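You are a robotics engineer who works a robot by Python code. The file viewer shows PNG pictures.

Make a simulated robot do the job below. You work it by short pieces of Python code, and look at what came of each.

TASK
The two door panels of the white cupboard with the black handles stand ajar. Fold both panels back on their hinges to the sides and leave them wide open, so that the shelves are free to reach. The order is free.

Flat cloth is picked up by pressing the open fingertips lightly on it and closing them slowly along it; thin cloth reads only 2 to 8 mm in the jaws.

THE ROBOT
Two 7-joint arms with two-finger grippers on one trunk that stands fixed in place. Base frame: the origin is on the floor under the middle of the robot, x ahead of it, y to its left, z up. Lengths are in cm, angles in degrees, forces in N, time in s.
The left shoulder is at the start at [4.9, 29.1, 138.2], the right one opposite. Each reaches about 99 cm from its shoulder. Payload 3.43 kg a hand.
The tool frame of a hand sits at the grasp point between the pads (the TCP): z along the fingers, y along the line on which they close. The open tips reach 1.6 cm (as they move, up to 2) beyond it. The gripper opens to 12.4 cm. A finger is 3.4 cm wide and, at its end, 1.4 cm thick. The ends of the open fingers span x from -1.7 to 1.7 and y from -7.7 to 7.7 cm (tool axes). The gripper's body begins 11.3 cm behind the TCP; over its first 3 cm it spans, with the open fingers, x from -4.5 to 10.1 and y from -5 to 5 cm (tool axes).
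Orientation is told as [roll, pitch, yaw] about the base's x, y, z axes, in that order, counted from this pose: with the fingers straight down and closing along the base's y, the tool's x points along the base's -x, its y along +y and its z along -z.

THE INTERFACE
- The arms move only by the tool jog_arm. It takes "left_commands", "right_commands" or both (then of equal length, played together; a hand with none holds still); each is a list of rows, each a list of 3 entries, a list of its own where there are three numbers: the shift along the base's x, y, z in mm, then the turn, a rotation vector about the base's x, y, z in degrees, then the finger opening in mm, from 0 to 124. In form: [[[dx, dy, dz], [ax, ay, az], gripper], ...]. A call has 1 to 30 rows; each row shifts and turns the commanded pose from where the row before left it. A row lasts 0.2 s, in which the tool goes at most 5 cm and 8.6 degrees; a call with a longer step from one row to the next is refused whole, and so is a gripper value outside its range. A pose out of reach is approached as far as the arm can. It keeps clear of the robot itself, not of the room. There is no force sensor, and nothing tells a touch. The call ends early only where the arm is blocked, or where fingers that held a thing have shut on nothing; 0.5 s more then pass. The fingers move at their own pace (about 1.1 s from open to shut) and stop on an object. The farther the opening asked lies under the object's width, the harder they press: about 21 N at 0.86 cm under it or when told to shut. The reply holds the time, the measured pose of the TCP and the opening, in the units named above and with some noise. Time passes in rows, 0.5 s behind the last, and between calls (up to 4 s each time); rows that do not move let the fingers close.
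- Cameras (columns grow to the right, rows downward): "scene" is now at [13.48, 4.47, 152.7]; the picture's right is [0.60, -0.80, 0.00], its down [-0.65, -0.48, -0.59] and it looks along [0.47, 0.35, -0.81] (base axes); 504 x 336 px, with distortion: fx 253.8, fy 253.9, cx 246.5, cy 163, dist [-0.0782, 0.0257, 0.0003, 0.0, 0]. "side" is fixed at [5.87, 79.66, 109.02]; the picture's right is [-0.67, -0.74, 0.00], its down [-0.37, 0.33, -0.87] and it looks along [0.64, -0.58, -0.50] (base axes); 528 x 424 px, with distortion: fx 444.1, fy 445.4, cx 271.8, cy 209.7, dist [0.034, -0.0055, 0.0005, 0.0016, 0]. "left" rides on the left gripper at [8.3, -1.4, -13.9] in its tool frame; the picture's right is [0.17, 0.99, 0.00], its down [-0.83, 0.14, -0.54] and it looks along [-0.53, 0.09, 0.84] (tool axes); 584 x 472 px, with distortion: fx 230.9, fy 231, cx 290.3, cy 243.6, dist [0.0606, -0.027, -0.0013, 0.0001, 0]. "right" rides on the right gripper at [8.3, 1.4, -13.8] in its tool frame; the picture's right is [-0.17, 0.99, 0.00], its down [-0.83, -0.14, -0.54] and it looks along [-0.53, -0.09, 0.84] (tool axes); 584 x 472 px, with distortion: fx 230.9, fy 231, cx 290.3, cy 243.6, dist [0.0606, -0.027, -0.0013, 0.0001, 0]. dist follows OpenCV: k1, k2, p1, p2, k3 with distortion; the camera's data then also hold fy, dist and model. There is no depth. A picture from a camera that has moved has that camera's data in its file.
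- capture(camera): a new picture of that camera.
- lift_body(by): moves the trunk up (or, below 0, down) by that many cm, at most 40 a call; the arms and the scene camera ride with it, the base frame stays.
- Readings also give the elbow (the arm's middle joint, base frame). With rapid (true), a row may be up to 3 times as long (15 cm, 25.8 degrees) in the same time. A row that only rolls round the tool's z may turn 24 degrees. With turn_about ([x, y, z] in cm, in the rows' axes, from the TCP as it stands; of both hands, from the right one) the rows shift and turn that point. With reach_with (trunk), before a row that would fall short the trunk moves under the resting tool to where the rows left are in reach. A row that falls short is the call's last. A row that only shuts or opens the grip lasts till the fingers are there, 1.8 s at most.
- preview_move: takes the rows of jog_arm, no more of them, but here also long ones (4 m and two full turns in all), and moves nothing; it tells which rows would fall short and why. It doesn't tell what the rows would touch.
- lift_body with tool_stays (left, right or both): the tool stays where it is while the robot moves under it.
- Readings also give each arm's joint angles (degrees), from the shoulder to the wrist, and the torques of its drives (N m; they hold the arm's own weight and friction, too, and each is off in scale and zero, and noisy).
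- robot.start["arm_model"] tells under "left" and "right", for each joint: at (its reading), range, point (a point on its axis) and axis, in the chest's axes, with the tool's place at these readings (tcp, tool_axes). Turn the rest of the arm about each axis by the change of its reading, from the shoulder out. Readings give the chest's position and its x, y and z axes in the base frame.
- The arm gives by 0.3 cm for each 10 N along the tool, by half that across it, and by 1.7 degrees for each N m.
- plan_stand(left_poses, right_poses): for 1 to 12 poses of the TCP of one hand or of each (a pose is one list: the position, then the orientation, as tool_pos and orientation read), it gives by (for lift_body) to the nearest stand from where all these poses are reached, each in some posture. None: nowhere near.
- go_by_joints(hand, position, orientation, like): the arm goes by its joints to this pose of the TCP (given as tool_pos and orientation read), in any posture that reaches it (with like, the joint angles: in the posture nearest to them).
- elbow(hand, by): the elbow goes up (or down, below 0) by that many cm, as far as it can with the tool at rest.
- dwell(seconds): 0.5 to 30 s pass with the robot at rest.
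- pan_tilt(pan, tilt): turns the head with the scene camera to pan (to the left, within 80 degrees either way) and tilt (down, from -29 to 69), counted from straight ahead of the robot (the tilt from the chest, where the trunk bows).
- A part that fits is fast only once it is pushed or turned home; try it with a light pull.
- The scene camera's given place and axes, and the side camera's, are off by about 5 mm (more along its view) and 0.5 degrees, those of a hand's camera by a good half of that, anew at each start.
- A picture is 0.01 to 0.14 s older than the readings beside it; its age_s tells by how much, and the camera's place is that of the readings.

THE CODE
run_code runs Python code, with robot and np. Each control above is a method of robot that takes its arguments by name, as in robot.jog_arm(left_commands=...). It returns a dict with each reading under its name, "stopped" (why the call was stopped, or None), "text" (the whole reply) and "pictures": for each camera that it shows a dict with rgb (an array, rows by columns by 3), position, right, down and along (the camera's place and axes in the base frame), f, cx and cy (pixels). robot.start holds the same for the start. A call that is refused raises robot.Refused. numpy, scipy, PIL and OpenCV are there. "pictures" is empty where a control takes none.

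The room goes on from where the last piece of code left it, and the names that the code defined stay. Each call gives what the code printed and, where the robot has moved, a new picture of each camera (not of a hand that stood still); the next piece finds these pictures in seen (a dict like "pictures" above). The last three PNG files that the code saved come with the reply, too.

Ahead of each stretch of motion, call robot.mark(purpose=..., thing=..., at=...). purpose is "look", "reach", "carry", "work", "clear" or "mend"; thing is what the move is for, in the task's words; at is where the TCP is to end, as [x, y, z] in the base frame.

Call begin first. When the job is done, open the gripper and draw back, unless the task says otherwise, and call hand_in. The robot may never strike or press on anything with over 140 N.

Request:
begin()

```text
The code runs in /workdir/runs/start0.
time_s: 0.0
left_tool_pos: [34.99, 37.55, 72.12]
left_orientation: [0.0, 0.0, 0.0]
left_finger_gap: 12.39
left_joint angles: [8.9, -3.9, 21.2, 100.8, -22.9, -90.2, 1.3]
left_joint torques: [6.32, 2.19, -0.16, 8.96, -0.02, -0.02, -0.01]
left_elbow: [1.18, 27.76, 99.86]
right_tool_pos: [35.53, 1.32, 73.11]
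right_orientation: [0.0, 0.0, 0.0]
right_finger_gap: 12.41
right_joint angles: [23.3, -4.8, -46.9, 84.0, 11.4, -90.7, 35.7]
right_joint torques: [12.11, -12.72, 0.15, 7.04, -0.06, 0.02, 0.05]
right_elbow: [9.99, -23.5, 100.22]
trunk travel left (down, up): [-53.0, 6.1]
chest position: [3.04, 0.05, 138.85]
chest axes: [[0.9471, 0.0, -0.3209], [0.0, 1.0, 0.0], [0.3209, 0.0, 0.9471]]
head pan, tilt: [36.6, 54.2]
at 0 s; pictures: scene, right, left, side
```

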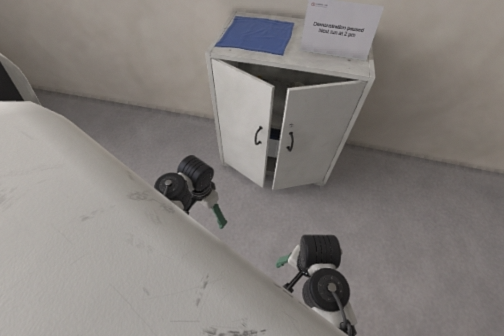

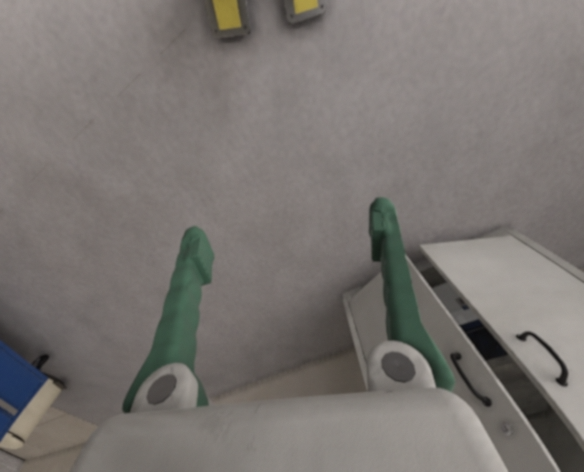

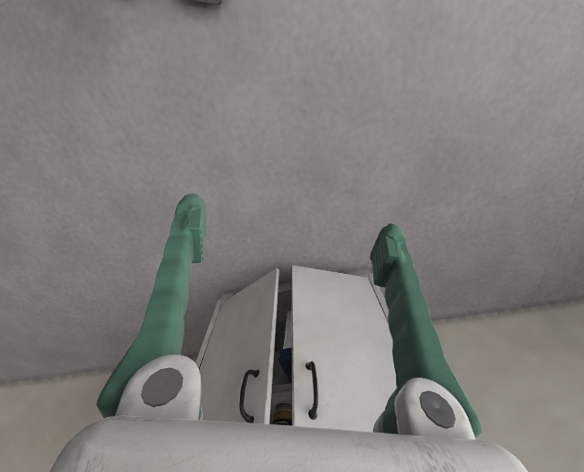

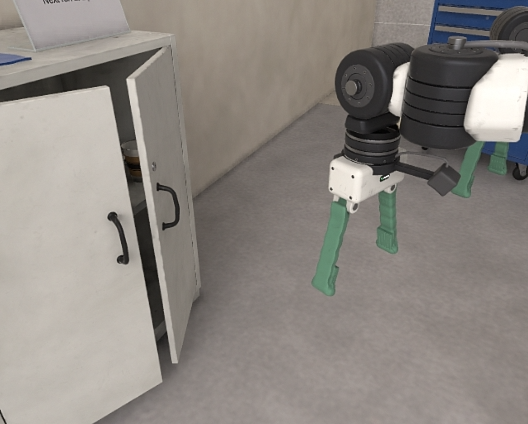

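```python
import cv2, json
from PIL import Image
S=robot.start
print(S.keys())
for k,v in S.items():
    if k not in('pictures','text'): print(k,v)
for k,p in S['pictures'].items():
    print(k,{a:(b if a!='rgb' else b.shape) for a,b in p.items()})
def big(p,name,box=None,s=3):
    im=Image.fromarray(p['rgb'])
    if box: im=im.crop(box)
    im=im.resize((im.width*s,im.height*s),Image.BICUBIC); im.save(name)
big(S['pictures']['scene'],'a.png',(190,0,400,210),5)
big(S['pictures']['side'],'b.png',(0,0,264,424),3)
big(S['pictures']['left'],'c.png',(170,240,430,440),4)
```

```text
dict_keys(['stopped', 'text', 'time_s', 'left_tool_pos', 'left_orientation', 'left_finger_gap', 'left_joint angles', 'left_joint torques', 'left_elbow', 'right_tool_pos', 'right_orientation', 'right_finger_gap', 'right_joint angles', 'right_joint torques', 'right_elbow', 'trunk travel left (down, up)', 'chest position', 'chest axes', 'head pan, tilt', 'pictures', 'arm_model'])
stopped None
time_s 0.0
left_tool_pos [34.99, 37.55, 72.12]
left_orientation [0.0, 0.0, 0.0]
left_finger_gap 12.39
left_joint angles [8.9, -3.9, 21.2, 100.8, -22.9, -90.2, 1.3]
left_joint torques [6.32, 2.19, -0.16, 8.96, -0.02, -0.02, -0.01]
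left_elbow [1.18, 27.76, 99.86]
right_tool_pos [35.53, 1.32, 73.11]
right_orientation [0.0, 0.0, 0.0]
right_finger_gap 12.41
right_joint angles [23.3, -4.8, -46.9, 84.0, 11.4, -90.7, 35.7]
right_joint torques [12.11, -12.72, 0.15, 7.04, -0.06, 0.02, 0.05]
right_elbow [9.99, -23.5, 100.22]
trunk travel left (down, up) [-53.0, 6.1]
chest position [3.04, 0.05, 138.85]
chest axes [[0.9471, 0.0, -0.3209], [0.0, 1.0, 0.0], [0.3209, 0.0, 0.9471]]
head pan, tilt [36.6, 54.2]
arm_model {'left': {'at': [8.88, -3.94, 21.25, 100.78, -22.93, -90.21, 1.32], 'range': [[-66.0, 170.0], [-23.0, 147.0], [-147.0, 147.0], [2.0, 144.0], [-84.0, 84.0], [-115.0, 115.0], [-172.0, 172.0]], 'point': [[2.0, 21.61, 0.0], [2.0, 29.1, 0.0], [3.78, 28.3, -11.38], [10.9, 27.61, -37.55], [36.12, 37.73, -32.29], [43.71, 37.55, -29.69], [45.48, 37.55, -34.9]], 'axis': [[0.0, -1.0, 0.0], [0.988, 0.0, 0.1544], [-0.1541, 0.0687, 0.9857], [0.3482, -0.9298, 0.1193], [-0.3242, -0.0001, 0.946], [-0.0219, -0.9997, -0.0076], [-0.3208, -0.0002, 0.9472]], 'slides': [False, False, False, False, False, False, False], 'tcp': [51.57, 37.55, -52.9], 'tool_axes': [[-0.9472, 0.0001, -0.3208], [0.0, 1.0, 0.0002], [0.3208, 0.0002, -0.9472]]}, 'right': {'at': [23.35, -4.8, -46.89, 84.01, 11.4, -90.66, 35.68], 'range': [[-66.0, 170.0], [-23.0, 147.0], [-147.0, 147.0], [2.0, 144.0], [-84.0, 84.0], [-115.0, 115.0], [-172.0, 172.0]], 'point': [[2.0, -21.6, 0.0], [2.0, -29.1, 0.0], [6.56, -28.13, -10.56], [19.13, -23.54, -34.16], [37.82, -3.39, -30.87], [43.96, 1.29, -28.69], [45.73, 1.3, -33.9]], 'axis': [[0.0, -1.0, 0.0], [-0.9181, 0.0, -0.3963], [0.3949, 0.0836, -0.9149], [0.6929, -0.681, 0.2368], [0.3298, 0.0073, -0.944], [0.5526, -0.8123, 0.1868], [0.321, 0.0006, -0.9471]], 'slides': [False, False, False, False, False, False,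 False], 'tcp': [51.83, 1.31, -51.89], 'tool_axes': [[-0.9471, 0.0, -0.321], [-0.0002, 1.0, 0.0006], [0.321, 0.0006, -0.9471]]}}
scene {'position': array([ 13.48,   4.47, 152.7 ]), 'right': array([ 0.5967, -0.8025,  0.    ]), 'down': array([-0.6507, -0.4839, -0.5852]), 'along': array([ 0.4696,  0.3492, -0.8109]), 'f': 253.8, 'cx': 246.5, 'cy': 163.0, 'fy': 253.9, 'dist': array([-0.0782,  0.0257,  0.0003,  0.    ,  0.    ]), 'model': 'radial', 'age_s': 0.112, 'rgb': (336, 504, 3)}
right {'position': array([27.11,  2.58, 86.92]), 'right': array([1.652e-01, 9.863e-01, 1.000e-04]), 'down': array([ 0.8309, -0.1392,  0.5387]), 'along': array([ 0.5313, -0.0889, -0.8425]), 'f': 230.9, 'cx': 290.3, 'cy': 243.6, 'fy': 231.0, 'dist': array([ 0.0606, -0.027 , -0.0013,  0.0001,  0.    ]), 'model': 'radial', 'age_s': 0.127, 'rgb': (472, 584, 3)}
left {'position': array([26.57, 36.16, 86.18]), 'right': array([-1.659e-01,  9.862e-01,  3.000e-04]), 'down': array([0.8312, 0.1397, 0.5382]), 'along': array([ 0.5307,  0.0894, -0.8428]), 'f': 230.9, 'cx': 290.3, 'cy': 243.6, 'fy': 231.0, 'dist': array([ 0.0606, -0.027 , -0.0013,  0.0001,  0.    ]), 'model': 'radial', 'age_s': 0.129, 'rgb': (472, 584, 3)}
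side {'position': array([  5.87,  79.66, 109.02]), 'right': array([-0.6683, -0.7439,  0.    ]), 'down': array([-0.3719,  0.3341, -0.8661]), 'along': array([ 0.6442, -0.5788, -0.4999]), 'f': 444.1, 'cx': 271.8, 'cy': 209.7, 'fy': 445.4, 'dist': array([ 0.034 , -0.0055,  0.0005,  0.0016,  0.    ]), 'model': 'radial', 'age_s': 0.128, 'rgb': (424, 528, 3)}
at 0 s; pictures: a.png, b.png, c.png
```

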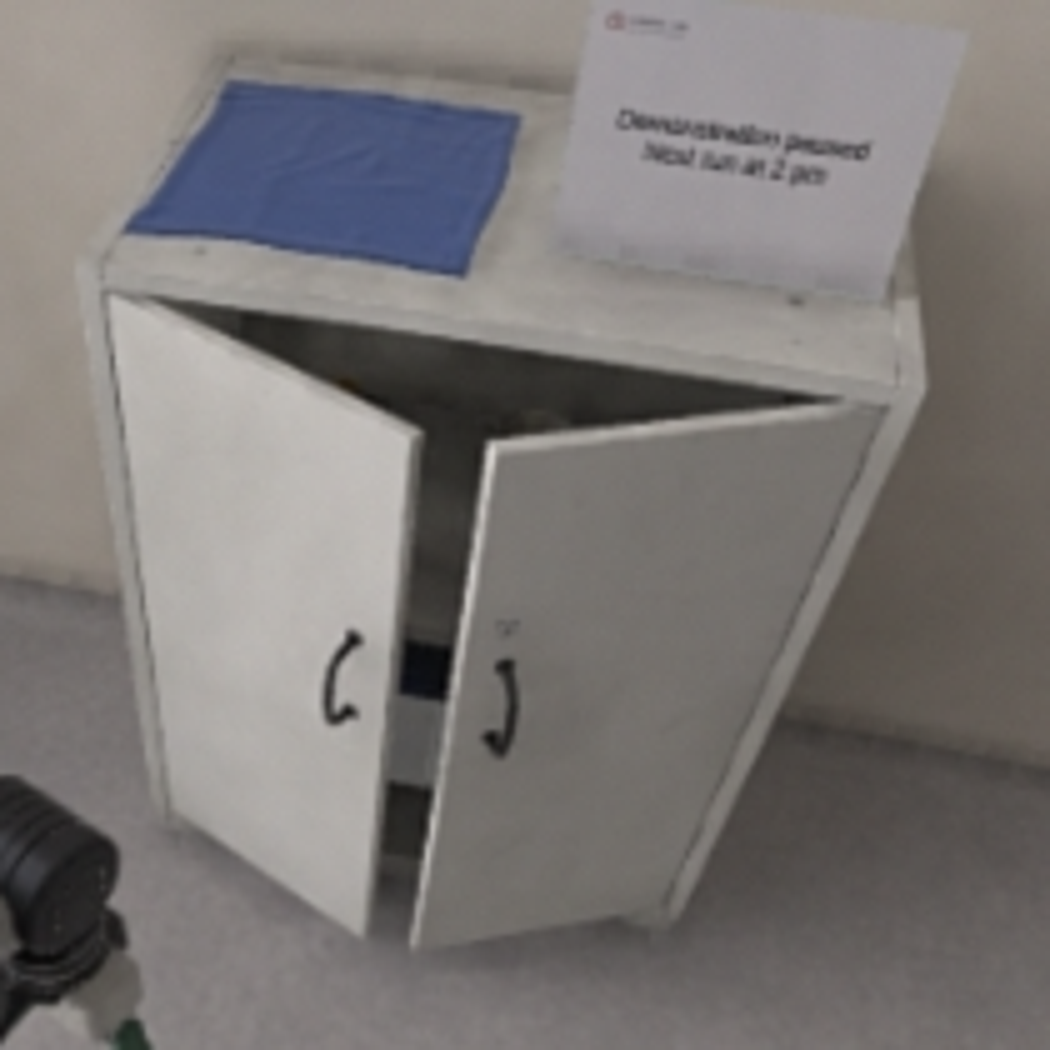

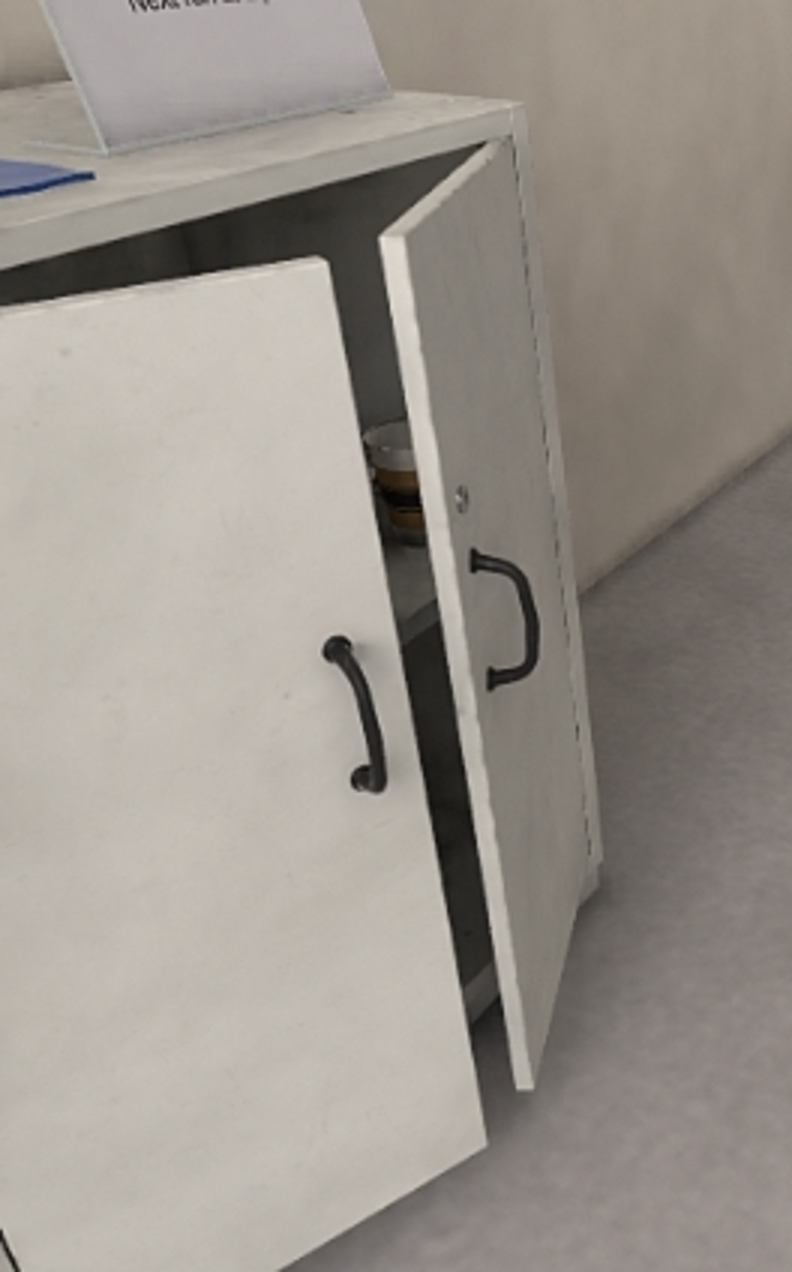

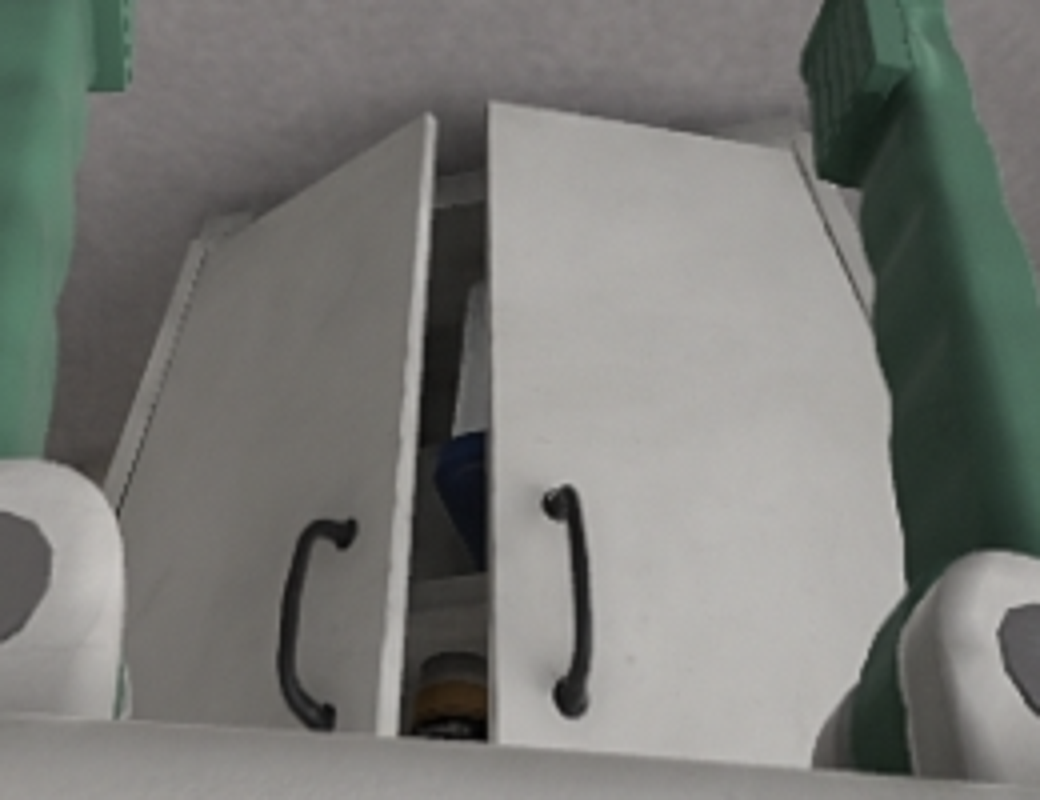

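```python
def ray(p,u,v):
    K=np.array([[p['f'],0,p['cx']],[0,p.get('fy',p['f']),p['cy']],[0,0,1]])
    x=cv2.undistortPointsIter(np.array([[[u,v]]],float),K,np.array(p['dist']),None,None,(cv2.TERM_CRITERIA_COUNT|cv2.TERM_CRITERIA_EPS,100,1e-9))[0,0]
    d=x[0]*p['right']+x[1]*p['down']+p['along']
    return np.array(p['position']),d/np.linalg.norm(d)
def proj(p,X):
    X=np.atleast_2d(np.array(X,float))-p['position']
    c=np.stack([X@p['right'],X@p['down'],X@p['along']],1)
    K=np.array([[p['f'],0,p['cx']],[0,p.get('fy',p['f']),p['cy']],[0,0,1]])
    return cv2.projectPoints(c,np.zeros(3),np.zeros(3),K,np.array(p['dist']))[0][:,0]
def tri(obs):
    A=np.zeros((3,3));b=np.zeros(3)
    for p,u,v in obs:
        o,d=ray(p,u,v);M=np.eye(3)-np.outer(d,d);A+=M;b+=M@o
    X=np.linalg.solve(A,b)
    return X,[np.round(proj(p,X)[0]-[u,v],1).tolist() for p,u,v in obs]
def onz(p,u,v,z):
    o,d=ray(p,u,v);return o+d*(z-o[2])/d[2]
P0=S['pictures']
sc=lambda x,y:(P0['scene'],190+(x+.5)/5-.5,(y+.5)/5-.5)
sd=lambda x,y:(P0['side'],(x+.5)/3-.5,(y+.5)/3-.5)
lf=lambda x,y:(P0['left'],170+(x+.5)/4-.5,240+(y+.5)/4-.5)
rt=lambda x,y:(P0['right'],x,y)
F={
'L top free outer':[sc(415,437),sd(327,262)],
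'R top free outer':[sc(496,451),sd(402,238)],
'R top free inner':[sc(487,442),sd(381,237)],
'L bot free outer':[sc(363,938),sd(487,1143),lf(490,102),rt(420,245)],
'R bot free outer':[sc(418,948),sd(533,1089),lf(427,113)],
'R top hinge':[sc(888,407),sd(512,143)],
'R top cab corner':[sc(925,386),sd(524,102)],
'L handle top':[sc(353,638),sd(337,650),lf(570,697),rt(562,380)],
'L handle bot':[sc(349,712),sd(363,779),lf(556,503),rt(522,337)],
'R handle top':[sc(505,666),sd(475,561),lf(322,717),rt(487,401)],
'R handle bot':[sc(494,739),sd(491,679),lf(345,533),rt(456,356)],
}
for k,o in F.items():
    X,r=tri(o);print(k,X.round(1),r)
big(P0['right'],'a.png',(330,210,584,472),4)
```

```text
L top free outer [88.2 46.7 87.4] [[0.1, 0.5], [-0.8, -0.9]]
R top free outer [90.6 40.5 87.4] [[0.0, 0.5], [-0.8, -0.8]]
R top free inner [91.1 41.6 87.5] [[0.0, 0.4], [-0.6, -0.6]]
L bot free outer [88.  46.9  6.3] [[0.0, 0.8], [-0.8, 1.7], [-1.0, 0.5], [1.2, 1.0]]
R bot free outer [90.9 40.4  6.4] [[-0.5, 0.8], [-1.2, 0.4], [-0.9, 1.0]]
R top hinge [116.5  16.8  87.2] [[0.0, 0.7], [-0.8, -1.0]]
R top cab corner [116.8  14.9  90.2] [[0.0, 0.3], [-0.4, -0.4]]
L handle top [88.  51.3 60.9] [[0.1, 0.7], [-1.5, 1.6], [-1.4, -1.5], [3.3, 3.9]]
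L handle bot [88.  51.3 49.8] [[0.0, 0.5], [-1.0, 1.5], [-1.2, -0.3], [2.0, 2.0]]
R handle top [93.8 37.3 60.8] [[0.1, 0.7], [-1.4, 1.4], [-1.3, 0.0], [1.8, 2.6]]
R handle bot [94.3 37.1 49.6] [[-0.0, 0.3], [-1.1, 1.3], [-1.6, -0.6], [1.8, 1.9]]
at 0 s; pictures: a.png
```

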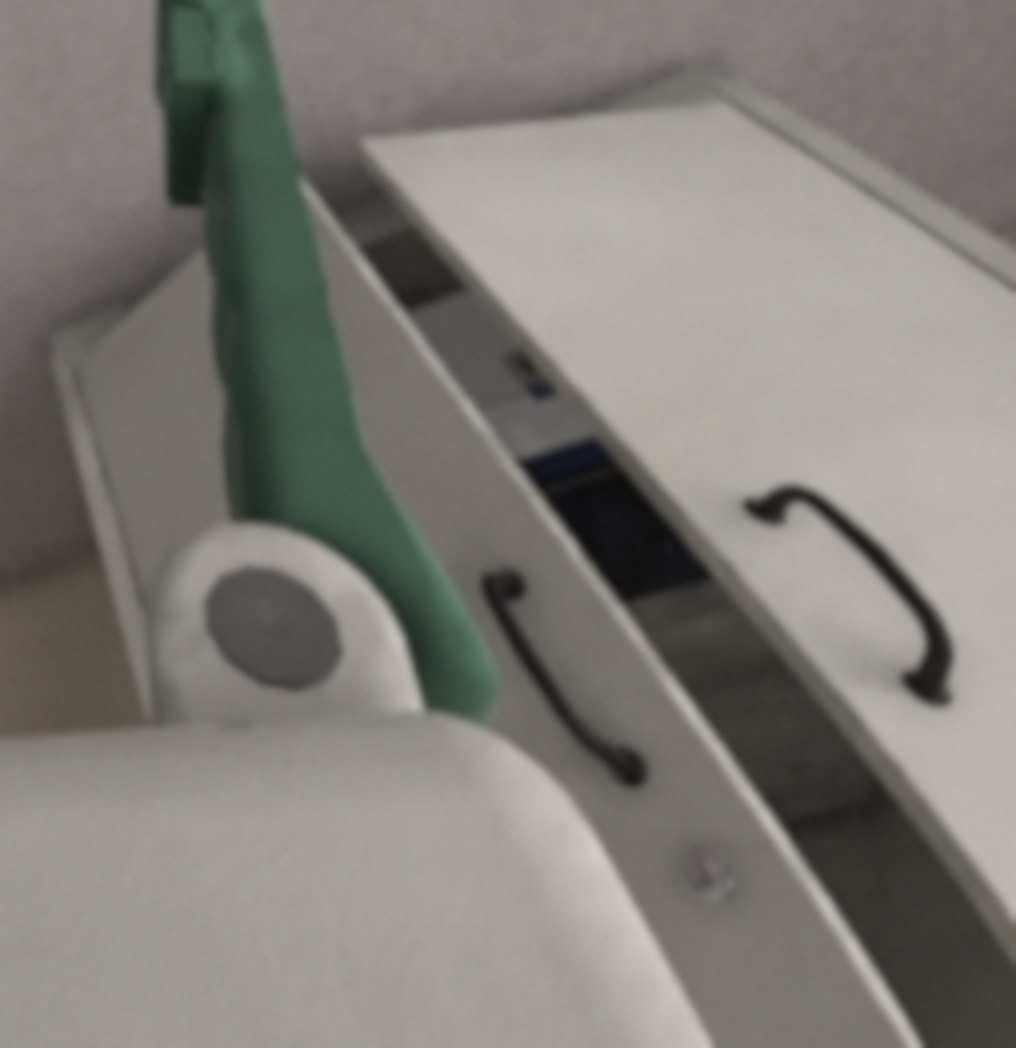

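```python
rt4=lambda x,y:(P0['right'],330+(x+.5)/4-.5,210+(y+.5)/4-.5)
print('L top hinge',onz(*sc(108,294),87.3))
print('L top cab',onz(*sc(78,262),90.2))
print('back L',onz(*sc(222,52),90.2))
print('back R',onz(*sc(905,250),90.2))
print('L bot hinge',tri([sc(171,812),lf(792,148),rt4(720,101)]))
print('R bot hinge',tri([sc(667,900),sd(591,866),lf(207,246),rt4(78,372)]))
print('wall',onz(P0['scene'],40,91,0),onz(P0['scene'],200,117,0),onz(P0['scene'],350,145,0),onz(P0['scene'],500,172,0))
print('blue',onz(P0['side'],520,180,0),onz(P0['right'],45,357,0))
print('handle mid', tri([sc(330,690),sd(373,722),lf(583,600),rt4(882,560)]), tri([sc(514,715),sd(533,620),lf(290,620),rt4(541,680)]))
```

```text
L top hinge [89.41485519 81.25202156 87.3       ]
L top cab [88.4027616  83.58740949 90.2       ]
back L [130.86509118 100.54969885  90.2       ]
back R [137.18616245  23.79901058  90.2       ]
L bot hinge (array([91.43678961, 83.57577886,  2.2537838 ]), [[-0.4, -0.3], [-0.9, -0.4], [0.1, 0.1]])
R bot hinge (array([117.64616227,  16.872208  ,   4.88573374]), [[-0.5, 1.9], [-2.5, -1.7], [-0.1, 1.6], [-0.6, -0.8]])
wall [ 50.41208188 287.11684311   0.        ] [117.1631417 131.33497     0.       ] [165.00398491  14.87960557   0.        ] [210.86368983 -90.39129937   0.        ]
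blue [ 7.97286166e+01 -1.69434424e+02  1.42108547e-14] [ 139.63071513 -171.27835402    0.        ]
handle mid (array([84.1458692 , 51.31596386, 56.73316057]), [[0.0, 0.5], [-1.7, 1.6], [-2.8, -4.8], [6.1, 6.2]]) (array([91.78967974, 34.50419181, 56.41676596]), [[-0.2, 1.9], [-3.8, -2.7], [-1.1, -0.9], [0.9, 0.5]])
at 0 s; pictures: none, as the robot has not moved
```

```python
from scipy.spatial.transform import Rotation as Rot
R0=np.diag([-1.,1,-1])
def R_of(o): return Rot.from_euler('xyz',o,degrees=True).as_matrix()@R0
def o_of(R): return Rot.from_matrix(R@R0.T).as_euler('xyz',degrees=True)
HL=np.array([89.6,81.6]);HR=np.array([116.5,16.8])
def u(a): return np.array([np.cos(np.radians(a)),np.sin(np.radians(a))])
def door(side,th):
    if side=='L': a=-67.5-th; return HL,u(a),u(a-90)
    a=112.5+th; return HR,u(a),u(a+90)
def hpose(side,th,rel=0,pitch=-90,z=55.3,r=30.4,off=3.6):
    H,d,n=door(side,th);p=H+r*d+off*n
    yaw=np.degrees(np.arctan2(-n[1],-n[0]))+rel
    return [float(p[0]),float(p[1]),z,0,pitch,float(yaw)]
for side,hand in(('L','left'),('R','right'),('R','left')):
  for th in(25,60,90,110):
    for rel in (0,40):
        r_=rel if side=='L' else -rel
        P=hpose(side,th,r_,-75)
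        try:
            r=robot.plan_stand(**{hand+'_poses':[P]})
            print(side,hand,th,r_,np.round(P,1),r['text'])
        except Exception as e: print(e)
```

```text
L left 25 0 [ 84.7  51.4  55.3   0.  -75.   -2.5] by: -50.0
L left 25 40 [ 84.7  51.4  55.3   0.  -75.   37.5] by: -50.0
L left 60 0 [ 68.2  59.7  55.3   0.  -75.  -37.5] by: -50.0
L left 60 40 [ 68.2  59.7  55.3   0.  -75.    2.5] by: -40.0
L left 90 0 [ 60.1  73.3  55.3   0.  -75.  -67.5] by: None
L left 90 40 [ 60.1  73.3  55.3   0.  -75.  -27.5] by: -50.0
L left 110 0 [ 59.1  83.9  55.3   0.  -75.  -87.5] by: None
L left 110 40 [ 59.1  83.9  55.3   0.  -75.  -47.5] by: None
R right 25 0 [ 91.7  34.7  55.3   0.  -75.   47.5] by: None
R right 25 -40 [ 91.7  34.7  55.3   0.  -75.    7.5] by: None
R right 60 0 [ 85.9  17.2  55.3   0.  -75.   82.5] by: None
R right 60 -40 [ 85.9  17.2  55.3   0.  -75.   42.5] by: -50.0
R right 90 0 [ 89.8   1.8  55.3   0.  -75.  112.5] by: None
R right 90 -40 [ 89.8   1.8  55.3   0.  -75.   72.5] by: -50.0
R right 110 0 [ 96.5  -6.4  55.3   0.  -75.  132.5] by: None
R right 110 -40 [ 96.5  -6.4  55.3   0.  -75.   92.5] by: None
R left 25 0 [ 91.7  34.7  55.3   0.  -75.   47.5] by: -50.0
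R left 25 -40 [ 91.7  34.7  55.3   0.  -75.    7.5] by: -50.0
R left 60 0 [ 85.9  17.2  55.3   0.  -75.   82.5] by: None
R left 60 -40 [ 85.9  17.2  55.3   0.  -75.   42.5] by: -50.0
R left 90 0 [ 89.8   1.8  55.3   0.  -75.  112.5] by: None
R left 90 -40 [ 89.8   1.8  55.3   0.  -75.   72.5] by: None
R left 110 0 [ 96.5  -6.4  55.3   0.  -75.  132.5] by: None
R left 110 -40 [ 96.5  -6.4  55.3   0.  -75.   92.5] by: None
at 0 s; pictures: scene, side
```

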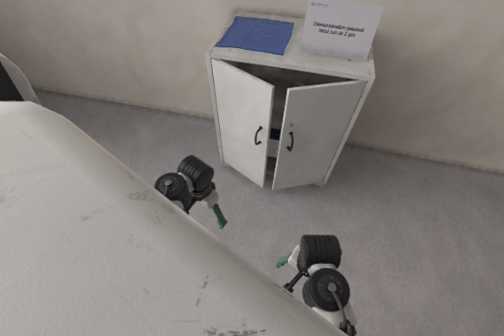

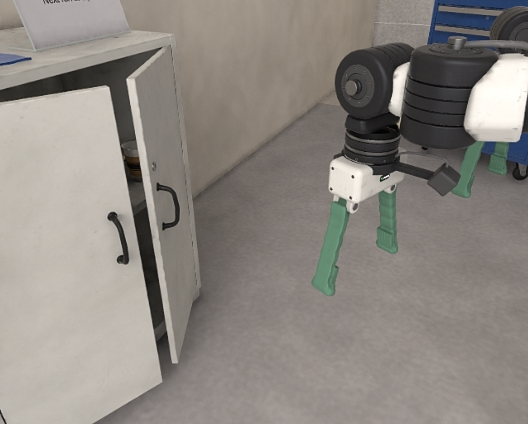

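```python
import time
def tpose(side,th,lean=0,flip=False,z=84.5,r=31,off=-0.6):
    H,d,n=door(side,th);p=H+r*d+off*n
    zt=np.r_[-d*np.sin(np.radians(lean)),-np.cos(np.radians(lean))]
    y=np.r_[n,0]*(1 if side=='L' else -1)*(-1 if flip else 1)
    R=np.stack([np.cross(y,zt),y,zt],1)
    return [float(p[0]),float(p[1]),z]+[float(a) for a in o_of(R)]
t=time.time()
for side,hand in(('L','left'),('R','right'),('R','left')):
  for th in(25,60,90,120):
    for lean in (0,35,70):
        P=tpose(side,th,lean)
        r=robot.plan_stand(**{hand+'_poses':[P]})
        print(side,hand,th,lean,np.round(P,1),r['text'])
print(time.time()-t)
for x in (70,75,80,85,90,95,100,105,110):
    print(x,[robot.plan_stand(left_poses=[[x,29,z,0,0,0]])['text'] for z in (55,70,85,100)])
```

```text
L left 25 0 [88.8 50.6 84.5  0.   0.  87.5] by: None
L left 25 35 [ 88.8  50.6  84.5   0.  -35.   87.5] by: None
L left 25 70 [ 88.8  50.6  84.5  -0.  -70.   87.5] by: -50.0
L left 60 0 [71.2 56.6 84.5  0.   0.  52.5] by: -40.0
L left 60 35 [ 71.2  56.6  84.5  -0.  -35.   52.5] by: -20.0
L left 60 70 [ 71.2  56.6  84.5  -0.  -70.   52.5] by: -20.0
L left 90 0 [61.2 69.2 84.5  0.   0.  22.5] by: -40.0
L left 90 35 [ 61.2  69.2  84.5   0.  -35.   22.5] by: -10.0
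L left 90 70 [ 61.2  69.2  84.5   0.  -70.   22.5] by: -10.0
L left 120 0 [58.8 85.1 84.5  0.   0.  -7.5] by: None
L left 120 35 [ 58.8  85.1  84.5  -0.  -35.   -7.5] by: -40.0
L left 120 70 [ 58.8  85.1  84.5  -0.  -70.   -7.5] by: -50.0
R right 25 0 [ 94.   38.2  84.5   0.    0.  -42.5] by: None
R right 25 35 [ 94.   38.2  84.5  -0.  -35.  -42.5] by: None
R right 25 70 [ 94.   38.2  84.5  -0.  -70.  -42.5] by: None
R right 60 0 [85.8 21.4 84.5  0.   0.  -7.5] by: None
R right 60 35 [ 85.8  21.4  84.5   0.  -35.   -7.5] by: None
R right 60 70 [ 85.8  21.4  84.5   0.  -70.   -7.5] by: None
R right 90 0 [87.6  5.5 84.5  0.   0.  22.5] by: None
R right 90 35 [ 87.6   5.5  84.5  -0.  -35.   22.5] by: -50.0
R right 90 70 [ 87.6   5.5  84.5  -0.  -70.   22.5] by: -40.0
R right 120 0 [97.2 -7.4 84.5  0.   0.  52.5] by: None
R right 120 35 [ 97.2  -7.4  84.5  -0.  -35.   52.5] by: None
R right 120 70 [ 97.2  -7.4  84.5  -0.  -70.   52.5] by: -50.0
R left 25 0 [ 94.   38.2  84.5   0.    0.  -42.5] by: None
R left 25 35 [ 94.   38.2  84.5  -0.  -35.  -42.5] by: None
R left 25 70 [ 94.   38.2  84.5  -0.  -70.  -42.5] by: -50.0
R left 60 0 [85.8 21.4 84.5  0.   0.  -7.5] by: None
R left 60 35 [ 85.8  21.4  84.5   0.  -35.   -7.5] by: -40.0
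R left 60 70 [ 85.8  21.4  84.5   0.  -70.   -7.5] by: -20.0
R left 90 0 [87.6  5.5 84.5  0.   0.  22.5] by: None
R left 90 35 [ 87.6   5.5  84.5  -0.  -35.   22.5] by: -40.0
R left 90 70 [ 87.6   5.5  84.5  -0.  -70.   22.5] by: -50.0
R left 120 0 [97.2 -7.4 84.5  0.   0.  52.5] by: None
R left 120 35 [ 97.2  -7.4  84.5  -0.  -35.   52.5] by: None
R left 120 70 [ 97.2  -7.4  84.5  -0.  -70.   52.5] by: None
4.423327684402466
70 ['by: -40.0', 'by: -30.0', 'by: -30.0', 'by: -20.0']
75 ['by: -50.0', 'by: -50.0', 'by: -40.0', 'by: -20.0']
80 ['by: -50.0', 'by: -50.0', 'by: -40.0', 'by: None']
85 ['by: -50.0', 'by: -40.0', 'by: None', 'by: None']
90 ['by: None', 'by: None', 'by: None', 'by: None']
95 ['by: None', 'by: None', 'by: None', 'by: None']
100 ['by: None', 'by: None', 'by: None', 'by: None']
105 ['by: None', 'by: None', 'by: None', 'by: None']
110 ['by: None', 'by: None', 'by: None', 'by: None']
at 0 s; pictures: scene, side
```

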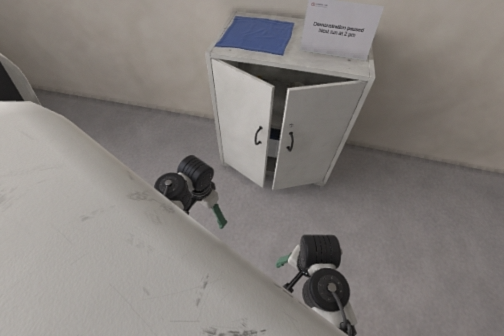

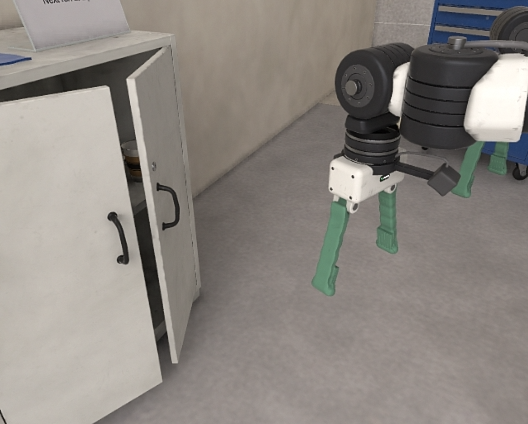

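```python
Tp=np.array(S['left_tool_pos'])
def intool(p,uu,vv,xt,T=Tp,R=R0):
    o,d=ray(p,uu,vv);o=R.T@(o-T);d=R.T@d
    return (o+d*(xt-o[0])/d[0]).round(2)
for nm,(a,b),xt in [('pivL',(163,386),2.3),('pivR',(437,408),2.3),('tipL',(190,205),1.7),('tipR',(395,236),1.7),('padL back',(201,231),1.5),('padL front',(203,208),1.5),('padR back',(388,262),1.5),('padR front',(385,237),1.5),('midL in',(188,310),1.4),('midL out',(152,310),1.4)]:
    print(nm,intool(P0['left'],a,b,xt))
print('feet',onz(P0['right'],232,38,0),onz(P0['right'],305,22,0))
big(P0['side'],'a.png',(290,130,470,310),5)
TH=1.3;W=35.0
def cpose(side,th,psi,gap=7.5,depth=3.2,z=78,pitch=-75,tipz=1.8):
    # TCP pose so that the pushing finger just touches the door at angle th
    H,d,n=door(side,th)
    corner=H+W*d-TH*n
    s=-1 if side=='L' else 1      # pushing finger on tool -y for L, +y for R
    h=u(psi);y=u(psi+90)
    splay=np.degrees(np.arcsin(gap/2/13.))
    fa=psi+s*splay
    da=np.degrees(np.arctan2(-d[1],-d[0]))
    rel=((fa-da+180)%360-180)*s
    tip=corner+depth*(u(fa) if rel>0 else -d)
    p=tip-tipz*h*np.sin(np.radians(-pitch))-s*(gap/2+0.2)*y
    return [float(p[0]),float(p[1]),z,0,pitch,psi]
for pitch in(-60,-75,-90):
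  for z in (76,82):
    Ls=[cpose('L',th,ps,pitch=pitch,z=z) for th,ps in((25,55),(60,48),(90,42),(120,35),(140,35))]
    for last in((110,-10),(120,-15),(130,-20),(140,-25)):
        Rs=[cpose('R',th,ps,pitch=pitch,z=z) for th,ps in((25,-10),(60,-10),(90,-10),last)]
        print(pitch,z,last,robot.plan_stand(left_poses=Ls)['text'],robot.plan_stand(left_poses=Rs)['text'])
print(np.round(Ls,1),np.round(Rs,1))
```

```text
pivL [  2.3   -3.34 -11.22]
pivR [  2.3    3.45 -11.19]
tipL [ 1.7  -6.55 -0.59]
tipR [ 1.7   6.86 -0.6 ]
padL back [ 1.5  -5.12 -3.08]
padL front [ 1.5  -5.86 -0.33]
padR back [ 1.5   5.35 -3.55]
padR front [ 1.5   6.26 -0.57]
midL in [ 1.4  -3.92 -8.29]
midL out [ 1.4  -5.05 -8.44]
feet [ 12.20894757 -11.41088574   0.        ] [12.33046316  9.1006114   0.        ]
-60 76 (110, -10) by: -50.0 by: -50.0
-60 76 (120, -15) by: -50.0 by: -40.0
-60 76 (130, -20) by: -50.0 by: None
-60 76 (140, -25) by: -50.0 by: None
-60 82 (110, -10) by: -40.0 by: -50.0
-60 82 (120, -15) by: -40.0 by: -40.0
-60 82 (130, -20) by: -40.0 by: None
-60 82 (140, -25) by: -40.0 by: None
-75 76 (110, -10) by: -50.0 by: -50.0
-75 76 (120, -15) by: -50.0 by: -50.0
-75 76 (130, -20) by: -50.0 by: -50.0
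-75 76 (140, -25) by: -50.0 by: None
-75 82 (110, -10) by: -40.0 by: -50.0
-75 82 (120, -15) by: -40.0 by: -50.0
-75 82 (130, -20) by: -40.0 by: -40.0
-75 82 (140, -25) by: -40.0 by: None
-90 76 (110, -10) by: -50.0 by: -50.0
-90 76 (120, -15) by: -50.0 by: -50.0
-90 76 (130, -20) by: -50.0 by: -50.0
-90 76 (140, -25) by: -50.0 by: None
-90 82 (110, -10) by: -50.0 by: -50.0
-90 82 (120, -15) by: -50.0 by: -50.0
-90 82 (130, -20) by: -50.0 by: -50.0
-90 82 (140, -25) by: -50.0 by: None
[[ 87.6  49.3  82.    0.  -90.   55. ]
 [ 67.9  56.   82.    0.  -90.   48. ]
 [ 56.7  70.   82.    0.  -90.   42. ]
 [ 54.2  86.7  82.    0.  -90.   35. ]
 [ 57.1  97.3  82.    0.  -90.   35. ]] [[ 92.3  38.2  82.    0.  -90.  -10. ]
 [ 82.7  19.5  82.    0.  -90.  -10. ]
 [ 84.2   2.3  82.    0.  -90.  -10. ]
 [102.4 -16.   82.    0.  -90.  -25. ]]
at 0 s; pictures: scene, side, a.png
```

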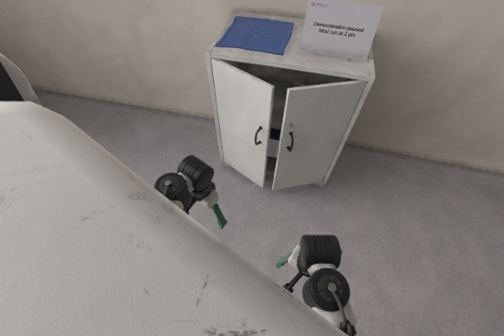

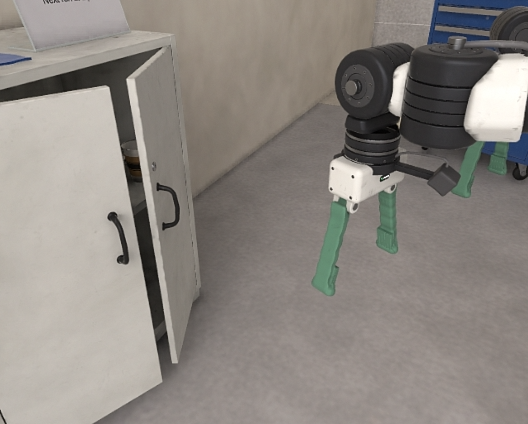

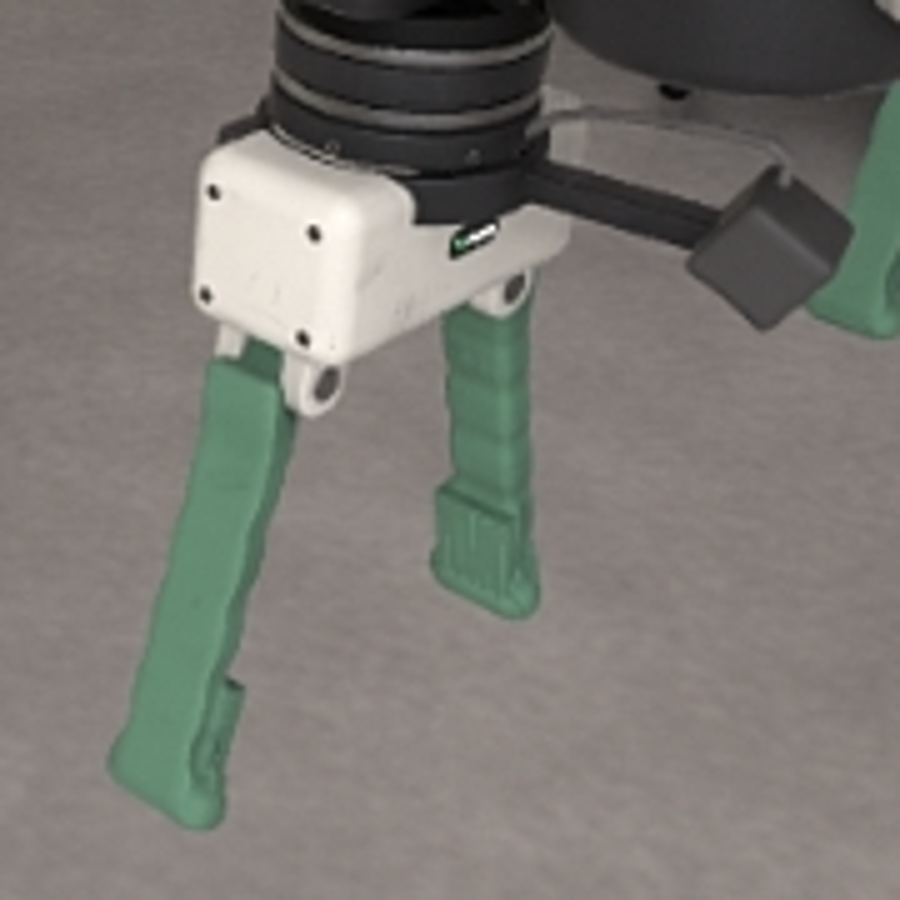

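```python
from scipy.spatial.transform import Slerp
cmd=np.array(S['left_tool_pos']+S['left_orientation'],float)
LOG=[]
def rows_from(poses,gaps,start=None):
    prev=cmd if start is None else np.array(start,float);rows=[]
    gaps=np.broadcast_to(gaps,(len(poses),))
    for P,g in zip(poses,gaps):
        P=np.array(P,float)
        rv=Rot.from_matrix(R_of(P[3:])@R_of(prev[3:]).T).as_rotvec(degrees=True)
        rows.append([[float(a) for a in (P[:3]-prev[:3])*10],[float(a) for a in rv],float(g*10)]);prev=P
    return rows
def ease(n,a=0.25):
    t=(np.arange(n)+.5)/n;v=np.minimum(1,np.minimum(t,1-t)/a);return np.cumsum(v)/v.sum()
def line(A,B,n):
    A=np.array(A,float);B=np.array(B,float)
    sl=Slerp([0,1],Rot.from_matrix([R_of(A[3:]),R_of(B[3:])]))
    return [np.r_[A[:3]+s*(B[:3]-A[:3]),o_of(sl(min(s,1)).as_matrix())] for s in ease(n)]
def play(poses,gaps,show=True):
    global cmd
    r=robot.jog_arm(left_commands=rows_from(poses,gaps));cmd=np.array(poses[-1],float);LOG.append(r)
    if show: print(r['text'])
    return r
B=[68,39,81,0,-58,30]
ps=line(cmd,B,12);gs=np.linspace(12,7.5,12)
pv=robot.preview_move(left_commands=rows_from(ps,gs));print(pv['text'])
```

```text
every row is in reach
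at 0 s; pictures: scene, side
```

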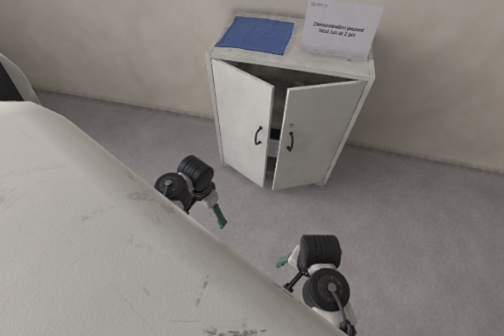

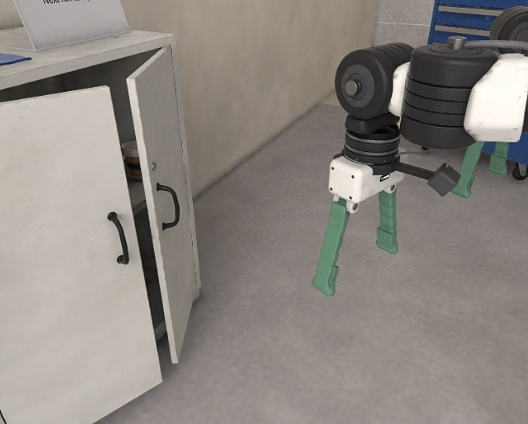

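```python
robot.mark(purpose='reach',thing='left door panel of the white cupboard',at=[87.6,49.3,81])
r=play(ps,gs)
P1={c:robot.capture(camera=c)['pictures'][c] for c in('left','scene','side')}
if not r['stopped']:
    r=robot.lift_body(by=-40,tool_stays='left');print(r['text']);LOG.append(r)
```

```text
time_s: 2.8
left_tool_pos: [67.9, 39.05, 81.14]
left_orientation: [0.0, -57.8, 29.8]
left_finger_gap: 7.41
left_joint angles: [33.3, 11.1, -26.8, 70.2, 39.1, -36.2, 23.4]
left_joint torques: [16.96, 2.35, 2.73, 8.99, 0.6, 0.82, -0.04]
left_elbow: [17.35, 35.06, 101.99]
right_tool_pos: [35.53, 1.32, 73.11]
right_orientation: [0.0, 0.0, 0.0]
right_finger_gap: 12.41
right_joint angles: [23.3, -4.8, -46.9, 84.0, 11.4, -90.7, 35.7]
right_joint torques: [11.96, -13.41, 0.08, 7.41, -0.07, 0.06, 0.04]
right_elbow: [9.99, -23.5, 100.22]
left joints allow a turn about the tool's z of: [360.0, -90.0]
trunk travel left (down, up): [-53.0, 6.1]
chest position: [3.04, 0.06, 138.85]
chest axes: [[0.9471, 0.0, -0.3209], [0.0, 1.0, -0.0001], [0.3209, 0.0001, 0.9471]]
head pan, tilt: [36.6, 54.2]
time_s: 6.6
left_tool_pos: [67.92, 39.06, 81.18]
left_orientation: [0.0, -57.9, 30.1]
left_finger_gap: 7.41
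left_joint angles: [51.3, 16.2, -31.3, 106.9, 76.6, -61.8, -18.9]
left_joint torques: [16.65, 2.61, 3.65, 7.68, -0.47, 0.94, -0.03]
left_elbow: [23.25, 38.36, 82.91]
left hand out of reach, approached as far as the arm can: row 1
right_tool_pos: [35.49, 1.41, 53.23]
right_orientation: [0.0, 0.3, 0.0]
right_finger_gap: 12.41
right_joint angles: [35.7, -1.3, -52.1, 90.4, 10.8, -92.5, 41.2]
right_joint torques: [10.22, -12.36, 0.07, 7.3, -0.17, -0.02, 0.1]
right_elbow: [12.53, -25.5, 79.59]
trunk travel left (down, up): [-33.1, 26.0]
chest position: [8.06, 0.04, 119.06]
chest axes: [[0.8267, 0.0, -0.5627], [0.0, 1.0, 0.0], [0.5627, 0.0, 0.8267]]
head pan, tilt: [36.6, 54.2]
at 7 s; pictures: scene, right, left, side
```

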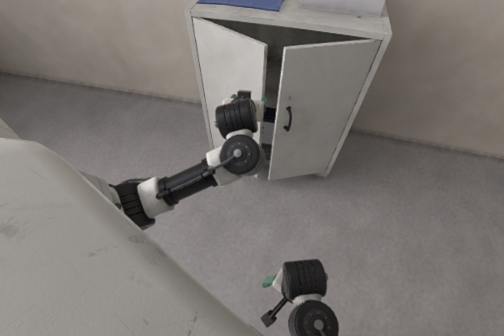

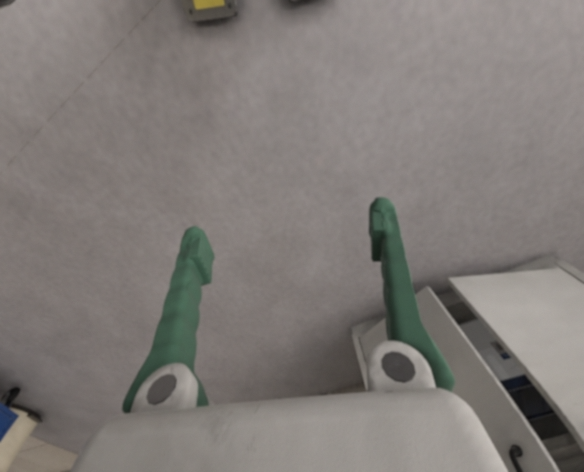

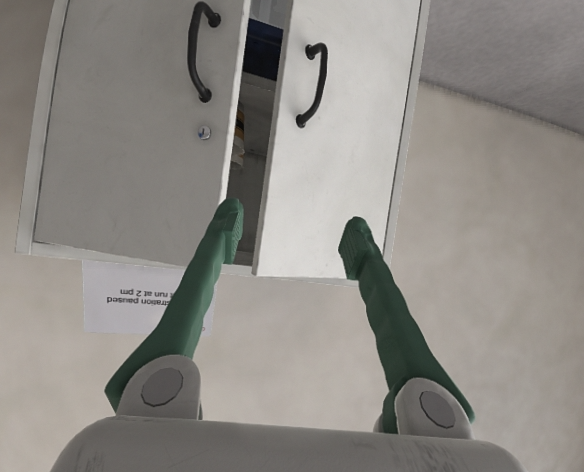

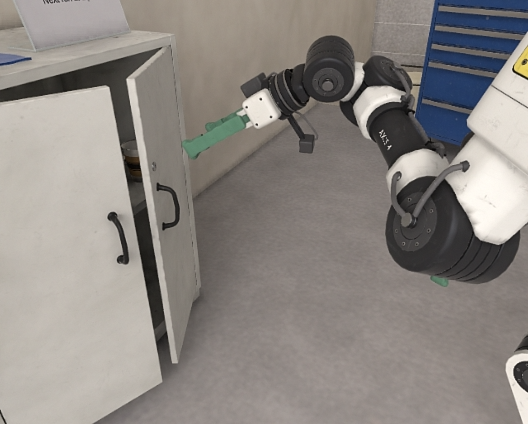

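```python
P2=dict(seen)
from scipy.optimize import least_squares
AM=S['arm_model']['left']
def fk(q,cp,ca,full=False):
    R=np.eye(3);t=np.zeros(3);pts=[];axs=[]
    for i in range(7):
        p=np.array(AM['point'][i]);a=np.array(AM['axis'][i]);a=a/np.linalg.norm(a)
        pts.append(R@p+t);axs.append(R@a)
        Ri=Rot.from_rotvec(a*np.radians(q[i]-AM['at'][i])).as_matrix()
        t=t+R@(p-Ri@p);R=R@Ri
    C=np.array(ca).T;cp=np.array(cp)
    T=C@(R@np.array(AM['tcp'])+t)+cp;Rt=C@R@np.array(AM['tool_axes']).T
    if full: return T,Rt,np.array(pts)@C.T+cp,np.array(axs)@C.T
    return T,Rt
r=LOG[-1]
T,Rt,pts,axs=fk(r['left_joint angles'],r['chest position'],r['chest axes'],True);print(T,o_of(Rt),pts.round(1))
def chest(by):
    a=np.radians(18.7-by*0.78);return [3.04-by*0.252,0.05,138.85+by],[[np.cos(a),0,-np.sin(a)],[0,1,0],[np.sin(a),0,np.cos(a)]]
lo,hi=np.array(AM['range']).T
def ik(P,q0,cp,ca,w=0.002):
    Rd=R_of(P[3:])
    def f(q):
        T,Rt=fk(q,cp,ca)
        return np.r_[T-P[:3],Rot.from_matrix(Rt@Rd.T).as_rotvec(degrees=True)*.5,w*(q-q0)]
    s=least_squares(f,np.clip(q0,lo+6.01,hi-6.01),bounds=(lo+6,hi-6))
    return s.x,np.linalg.norm(s.fun[:6])
for by in(-20,-30,-40):
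    q=np.array(r['left_joint angles']);print('by',by)
    for side,th,psi in(('L',25,55),('L',40,50),('L',60,45),('L',90,42),('L',120,40),('L',140,40),('R',25,-10),('R',60,-10),('R',90,-10),('R',110,-15),('R',130,-20)):
        P=np.array(cpose(side,th,psi,pitch=-75,z=82))
        q,e=ik(P,q,*chest(by));print(side,th,psi,q.round(0),round(e,2),fk(q,*chest(by),True)[2][3].round(0))
big(P2['left'],'a.png',(0,0,440,340),3)
```

```text
[68.05388724 39.05715674 81.22283926] [ -0.12192321 -58.02292235  30.10470775] [[  9.7  21.6 117.9]
 [  9.7  29.1 117.9]
 [ 13.   32.4 107.3]
 [ 23.3  38.3  83. ]
 [ 45.3  23.3  90.5]
 [ 50.   28.7  94.2]
 [ 54.1  31.   91.3]]
by -20
L 25 55 [ 88.   4. -43.  23.  55. -40.  38.] 0.01 [42. 30. 97.]
L 40 50 [ 71.  20. -46.  67.  70. -51.  18.] 0.0 [33. 40. 89.]
L 60 45 [ 55.  38. -45.  94.  74. -54.  17.] 0.0 [23. 51. 89.]
L 90 42 [ 30.  70. -38. 106.  54. -53.  59.] 0.0 [ 11.  65. 102.]
L 120 40 [ 23.  85. -39.  87.  34. -36.  99.] 0.0 [ 11.  67. 112.]
L 140 40 [ 38.  76. -38.  60.  20. -15.  98.] 0.0 [ 13.  66. 107.]
R 25 -10 [ 83.  37. -59.  59.   2.  -7.  62.] 0.0 [35. 50. 98.]
R 60 -10 [ 75.  32. -65.  87.  18. -34.  52.] 0.0 [33. 47. 93.]
R 90 -10 [ 80.  10. -72.  71.  27. -40.  46.] 0.0 [38. 33. 92.]
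R 110 -15 [ 87.  -7. -70.  44.  19. -27.  51.] 0.0 [41. 22. 96.]
R 130 -20 [ 102.  -17. -100.   17.    6.  -14.   90.] 5.89 [ 43.  15. 103.]
by -30
L 25 55 [ 92.   7. -30.  52.  71. -42.   3.] 0.0 [43. 32. 85.]
L 40 50 [ 76.  13. -25.  85.  78. -44. -16.] 0.0 [35. 36. 78.]
L 60 45 [ 58.  25. -20. 111.  78. -52. -19.] 0.0 [25. 44. 74.]
L 90 42 [ 38.  91. -43. 121.  52. -65.  73.] 0.01 [ 14.  68. 106.]
L 120 40 [ 40. 105. -56. 100.  33. -41. 113.] 0.0 [ 14.  67. 115.]
L 140 40 [ 44.  96. -49.  76.  20. -23. 115.] 0.0 [ 14.  68. 109.]
R 25 -10 [ 97.  47. -62.  78.  -5. -19.  71.] 0.0 [36. 55. 93.]
R 60 -10 [ 93.  40. -69. 102.  11. -48.  62.] 0.0 [37. 51. 88.]
R 90 -10 [100.  17. -79.  89.  22. -57.  56.] 0.0 [44. 37. 88.]
R 110 -15 [102.   3. -76.  67.  13. -46.  59.] 0.0 [46. 28. 89.]
R 130 -20 [115. -17. -91.  22.   1. -19.  85.] 1.0 [46. 15. 97.]
by -40
L 25 55 [101.   1. -15.  68.  78. -36. -26.] 0.0 [46. 29. 76.]
L 40 50 [ 88.  -2.  -6.  98.  78. -37. -47.] 0.0 [41. 28. 69.]
L 60 45 [ 77.   1.   4. 123.  78. -49. -62.] 0.0 [35. 30. 65.]
L 90 42 [106. -16.  81. 131. -11. -73. -52.] 0.02 [46. 21. 76.]
L 120 40 [120.  10.  96. 109. -20. -80. -63.] 0.0 [49. 39. 84.]
L 140 40 [115.  23.  89.  85. -13. -70. -62.] 0.0 [45. 47. 83.]
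R 25 -10 [102. -17.  53.  88. -34. -66. -26.] 0.0 [45. 20. 76.]
R 60 -10 [ 75. -17.   5. 113.  -6. -64. -14.] 0.0 [33. 18. 65.]
R 90 -10 [ 81. -17. -27.  98.  36. -54. -24.] 0.0 [35. 17. 67.]
R 110 -15 [ 92. -17. -32.  79.  25. -48.  -4.] 0.0 [41. 16. 72.]
R 130 -20 [113. -17. -41.  44.   6. -35.  29.] 0.0 [48. 16. 83.]
at 7 s; pictures: a.png
```

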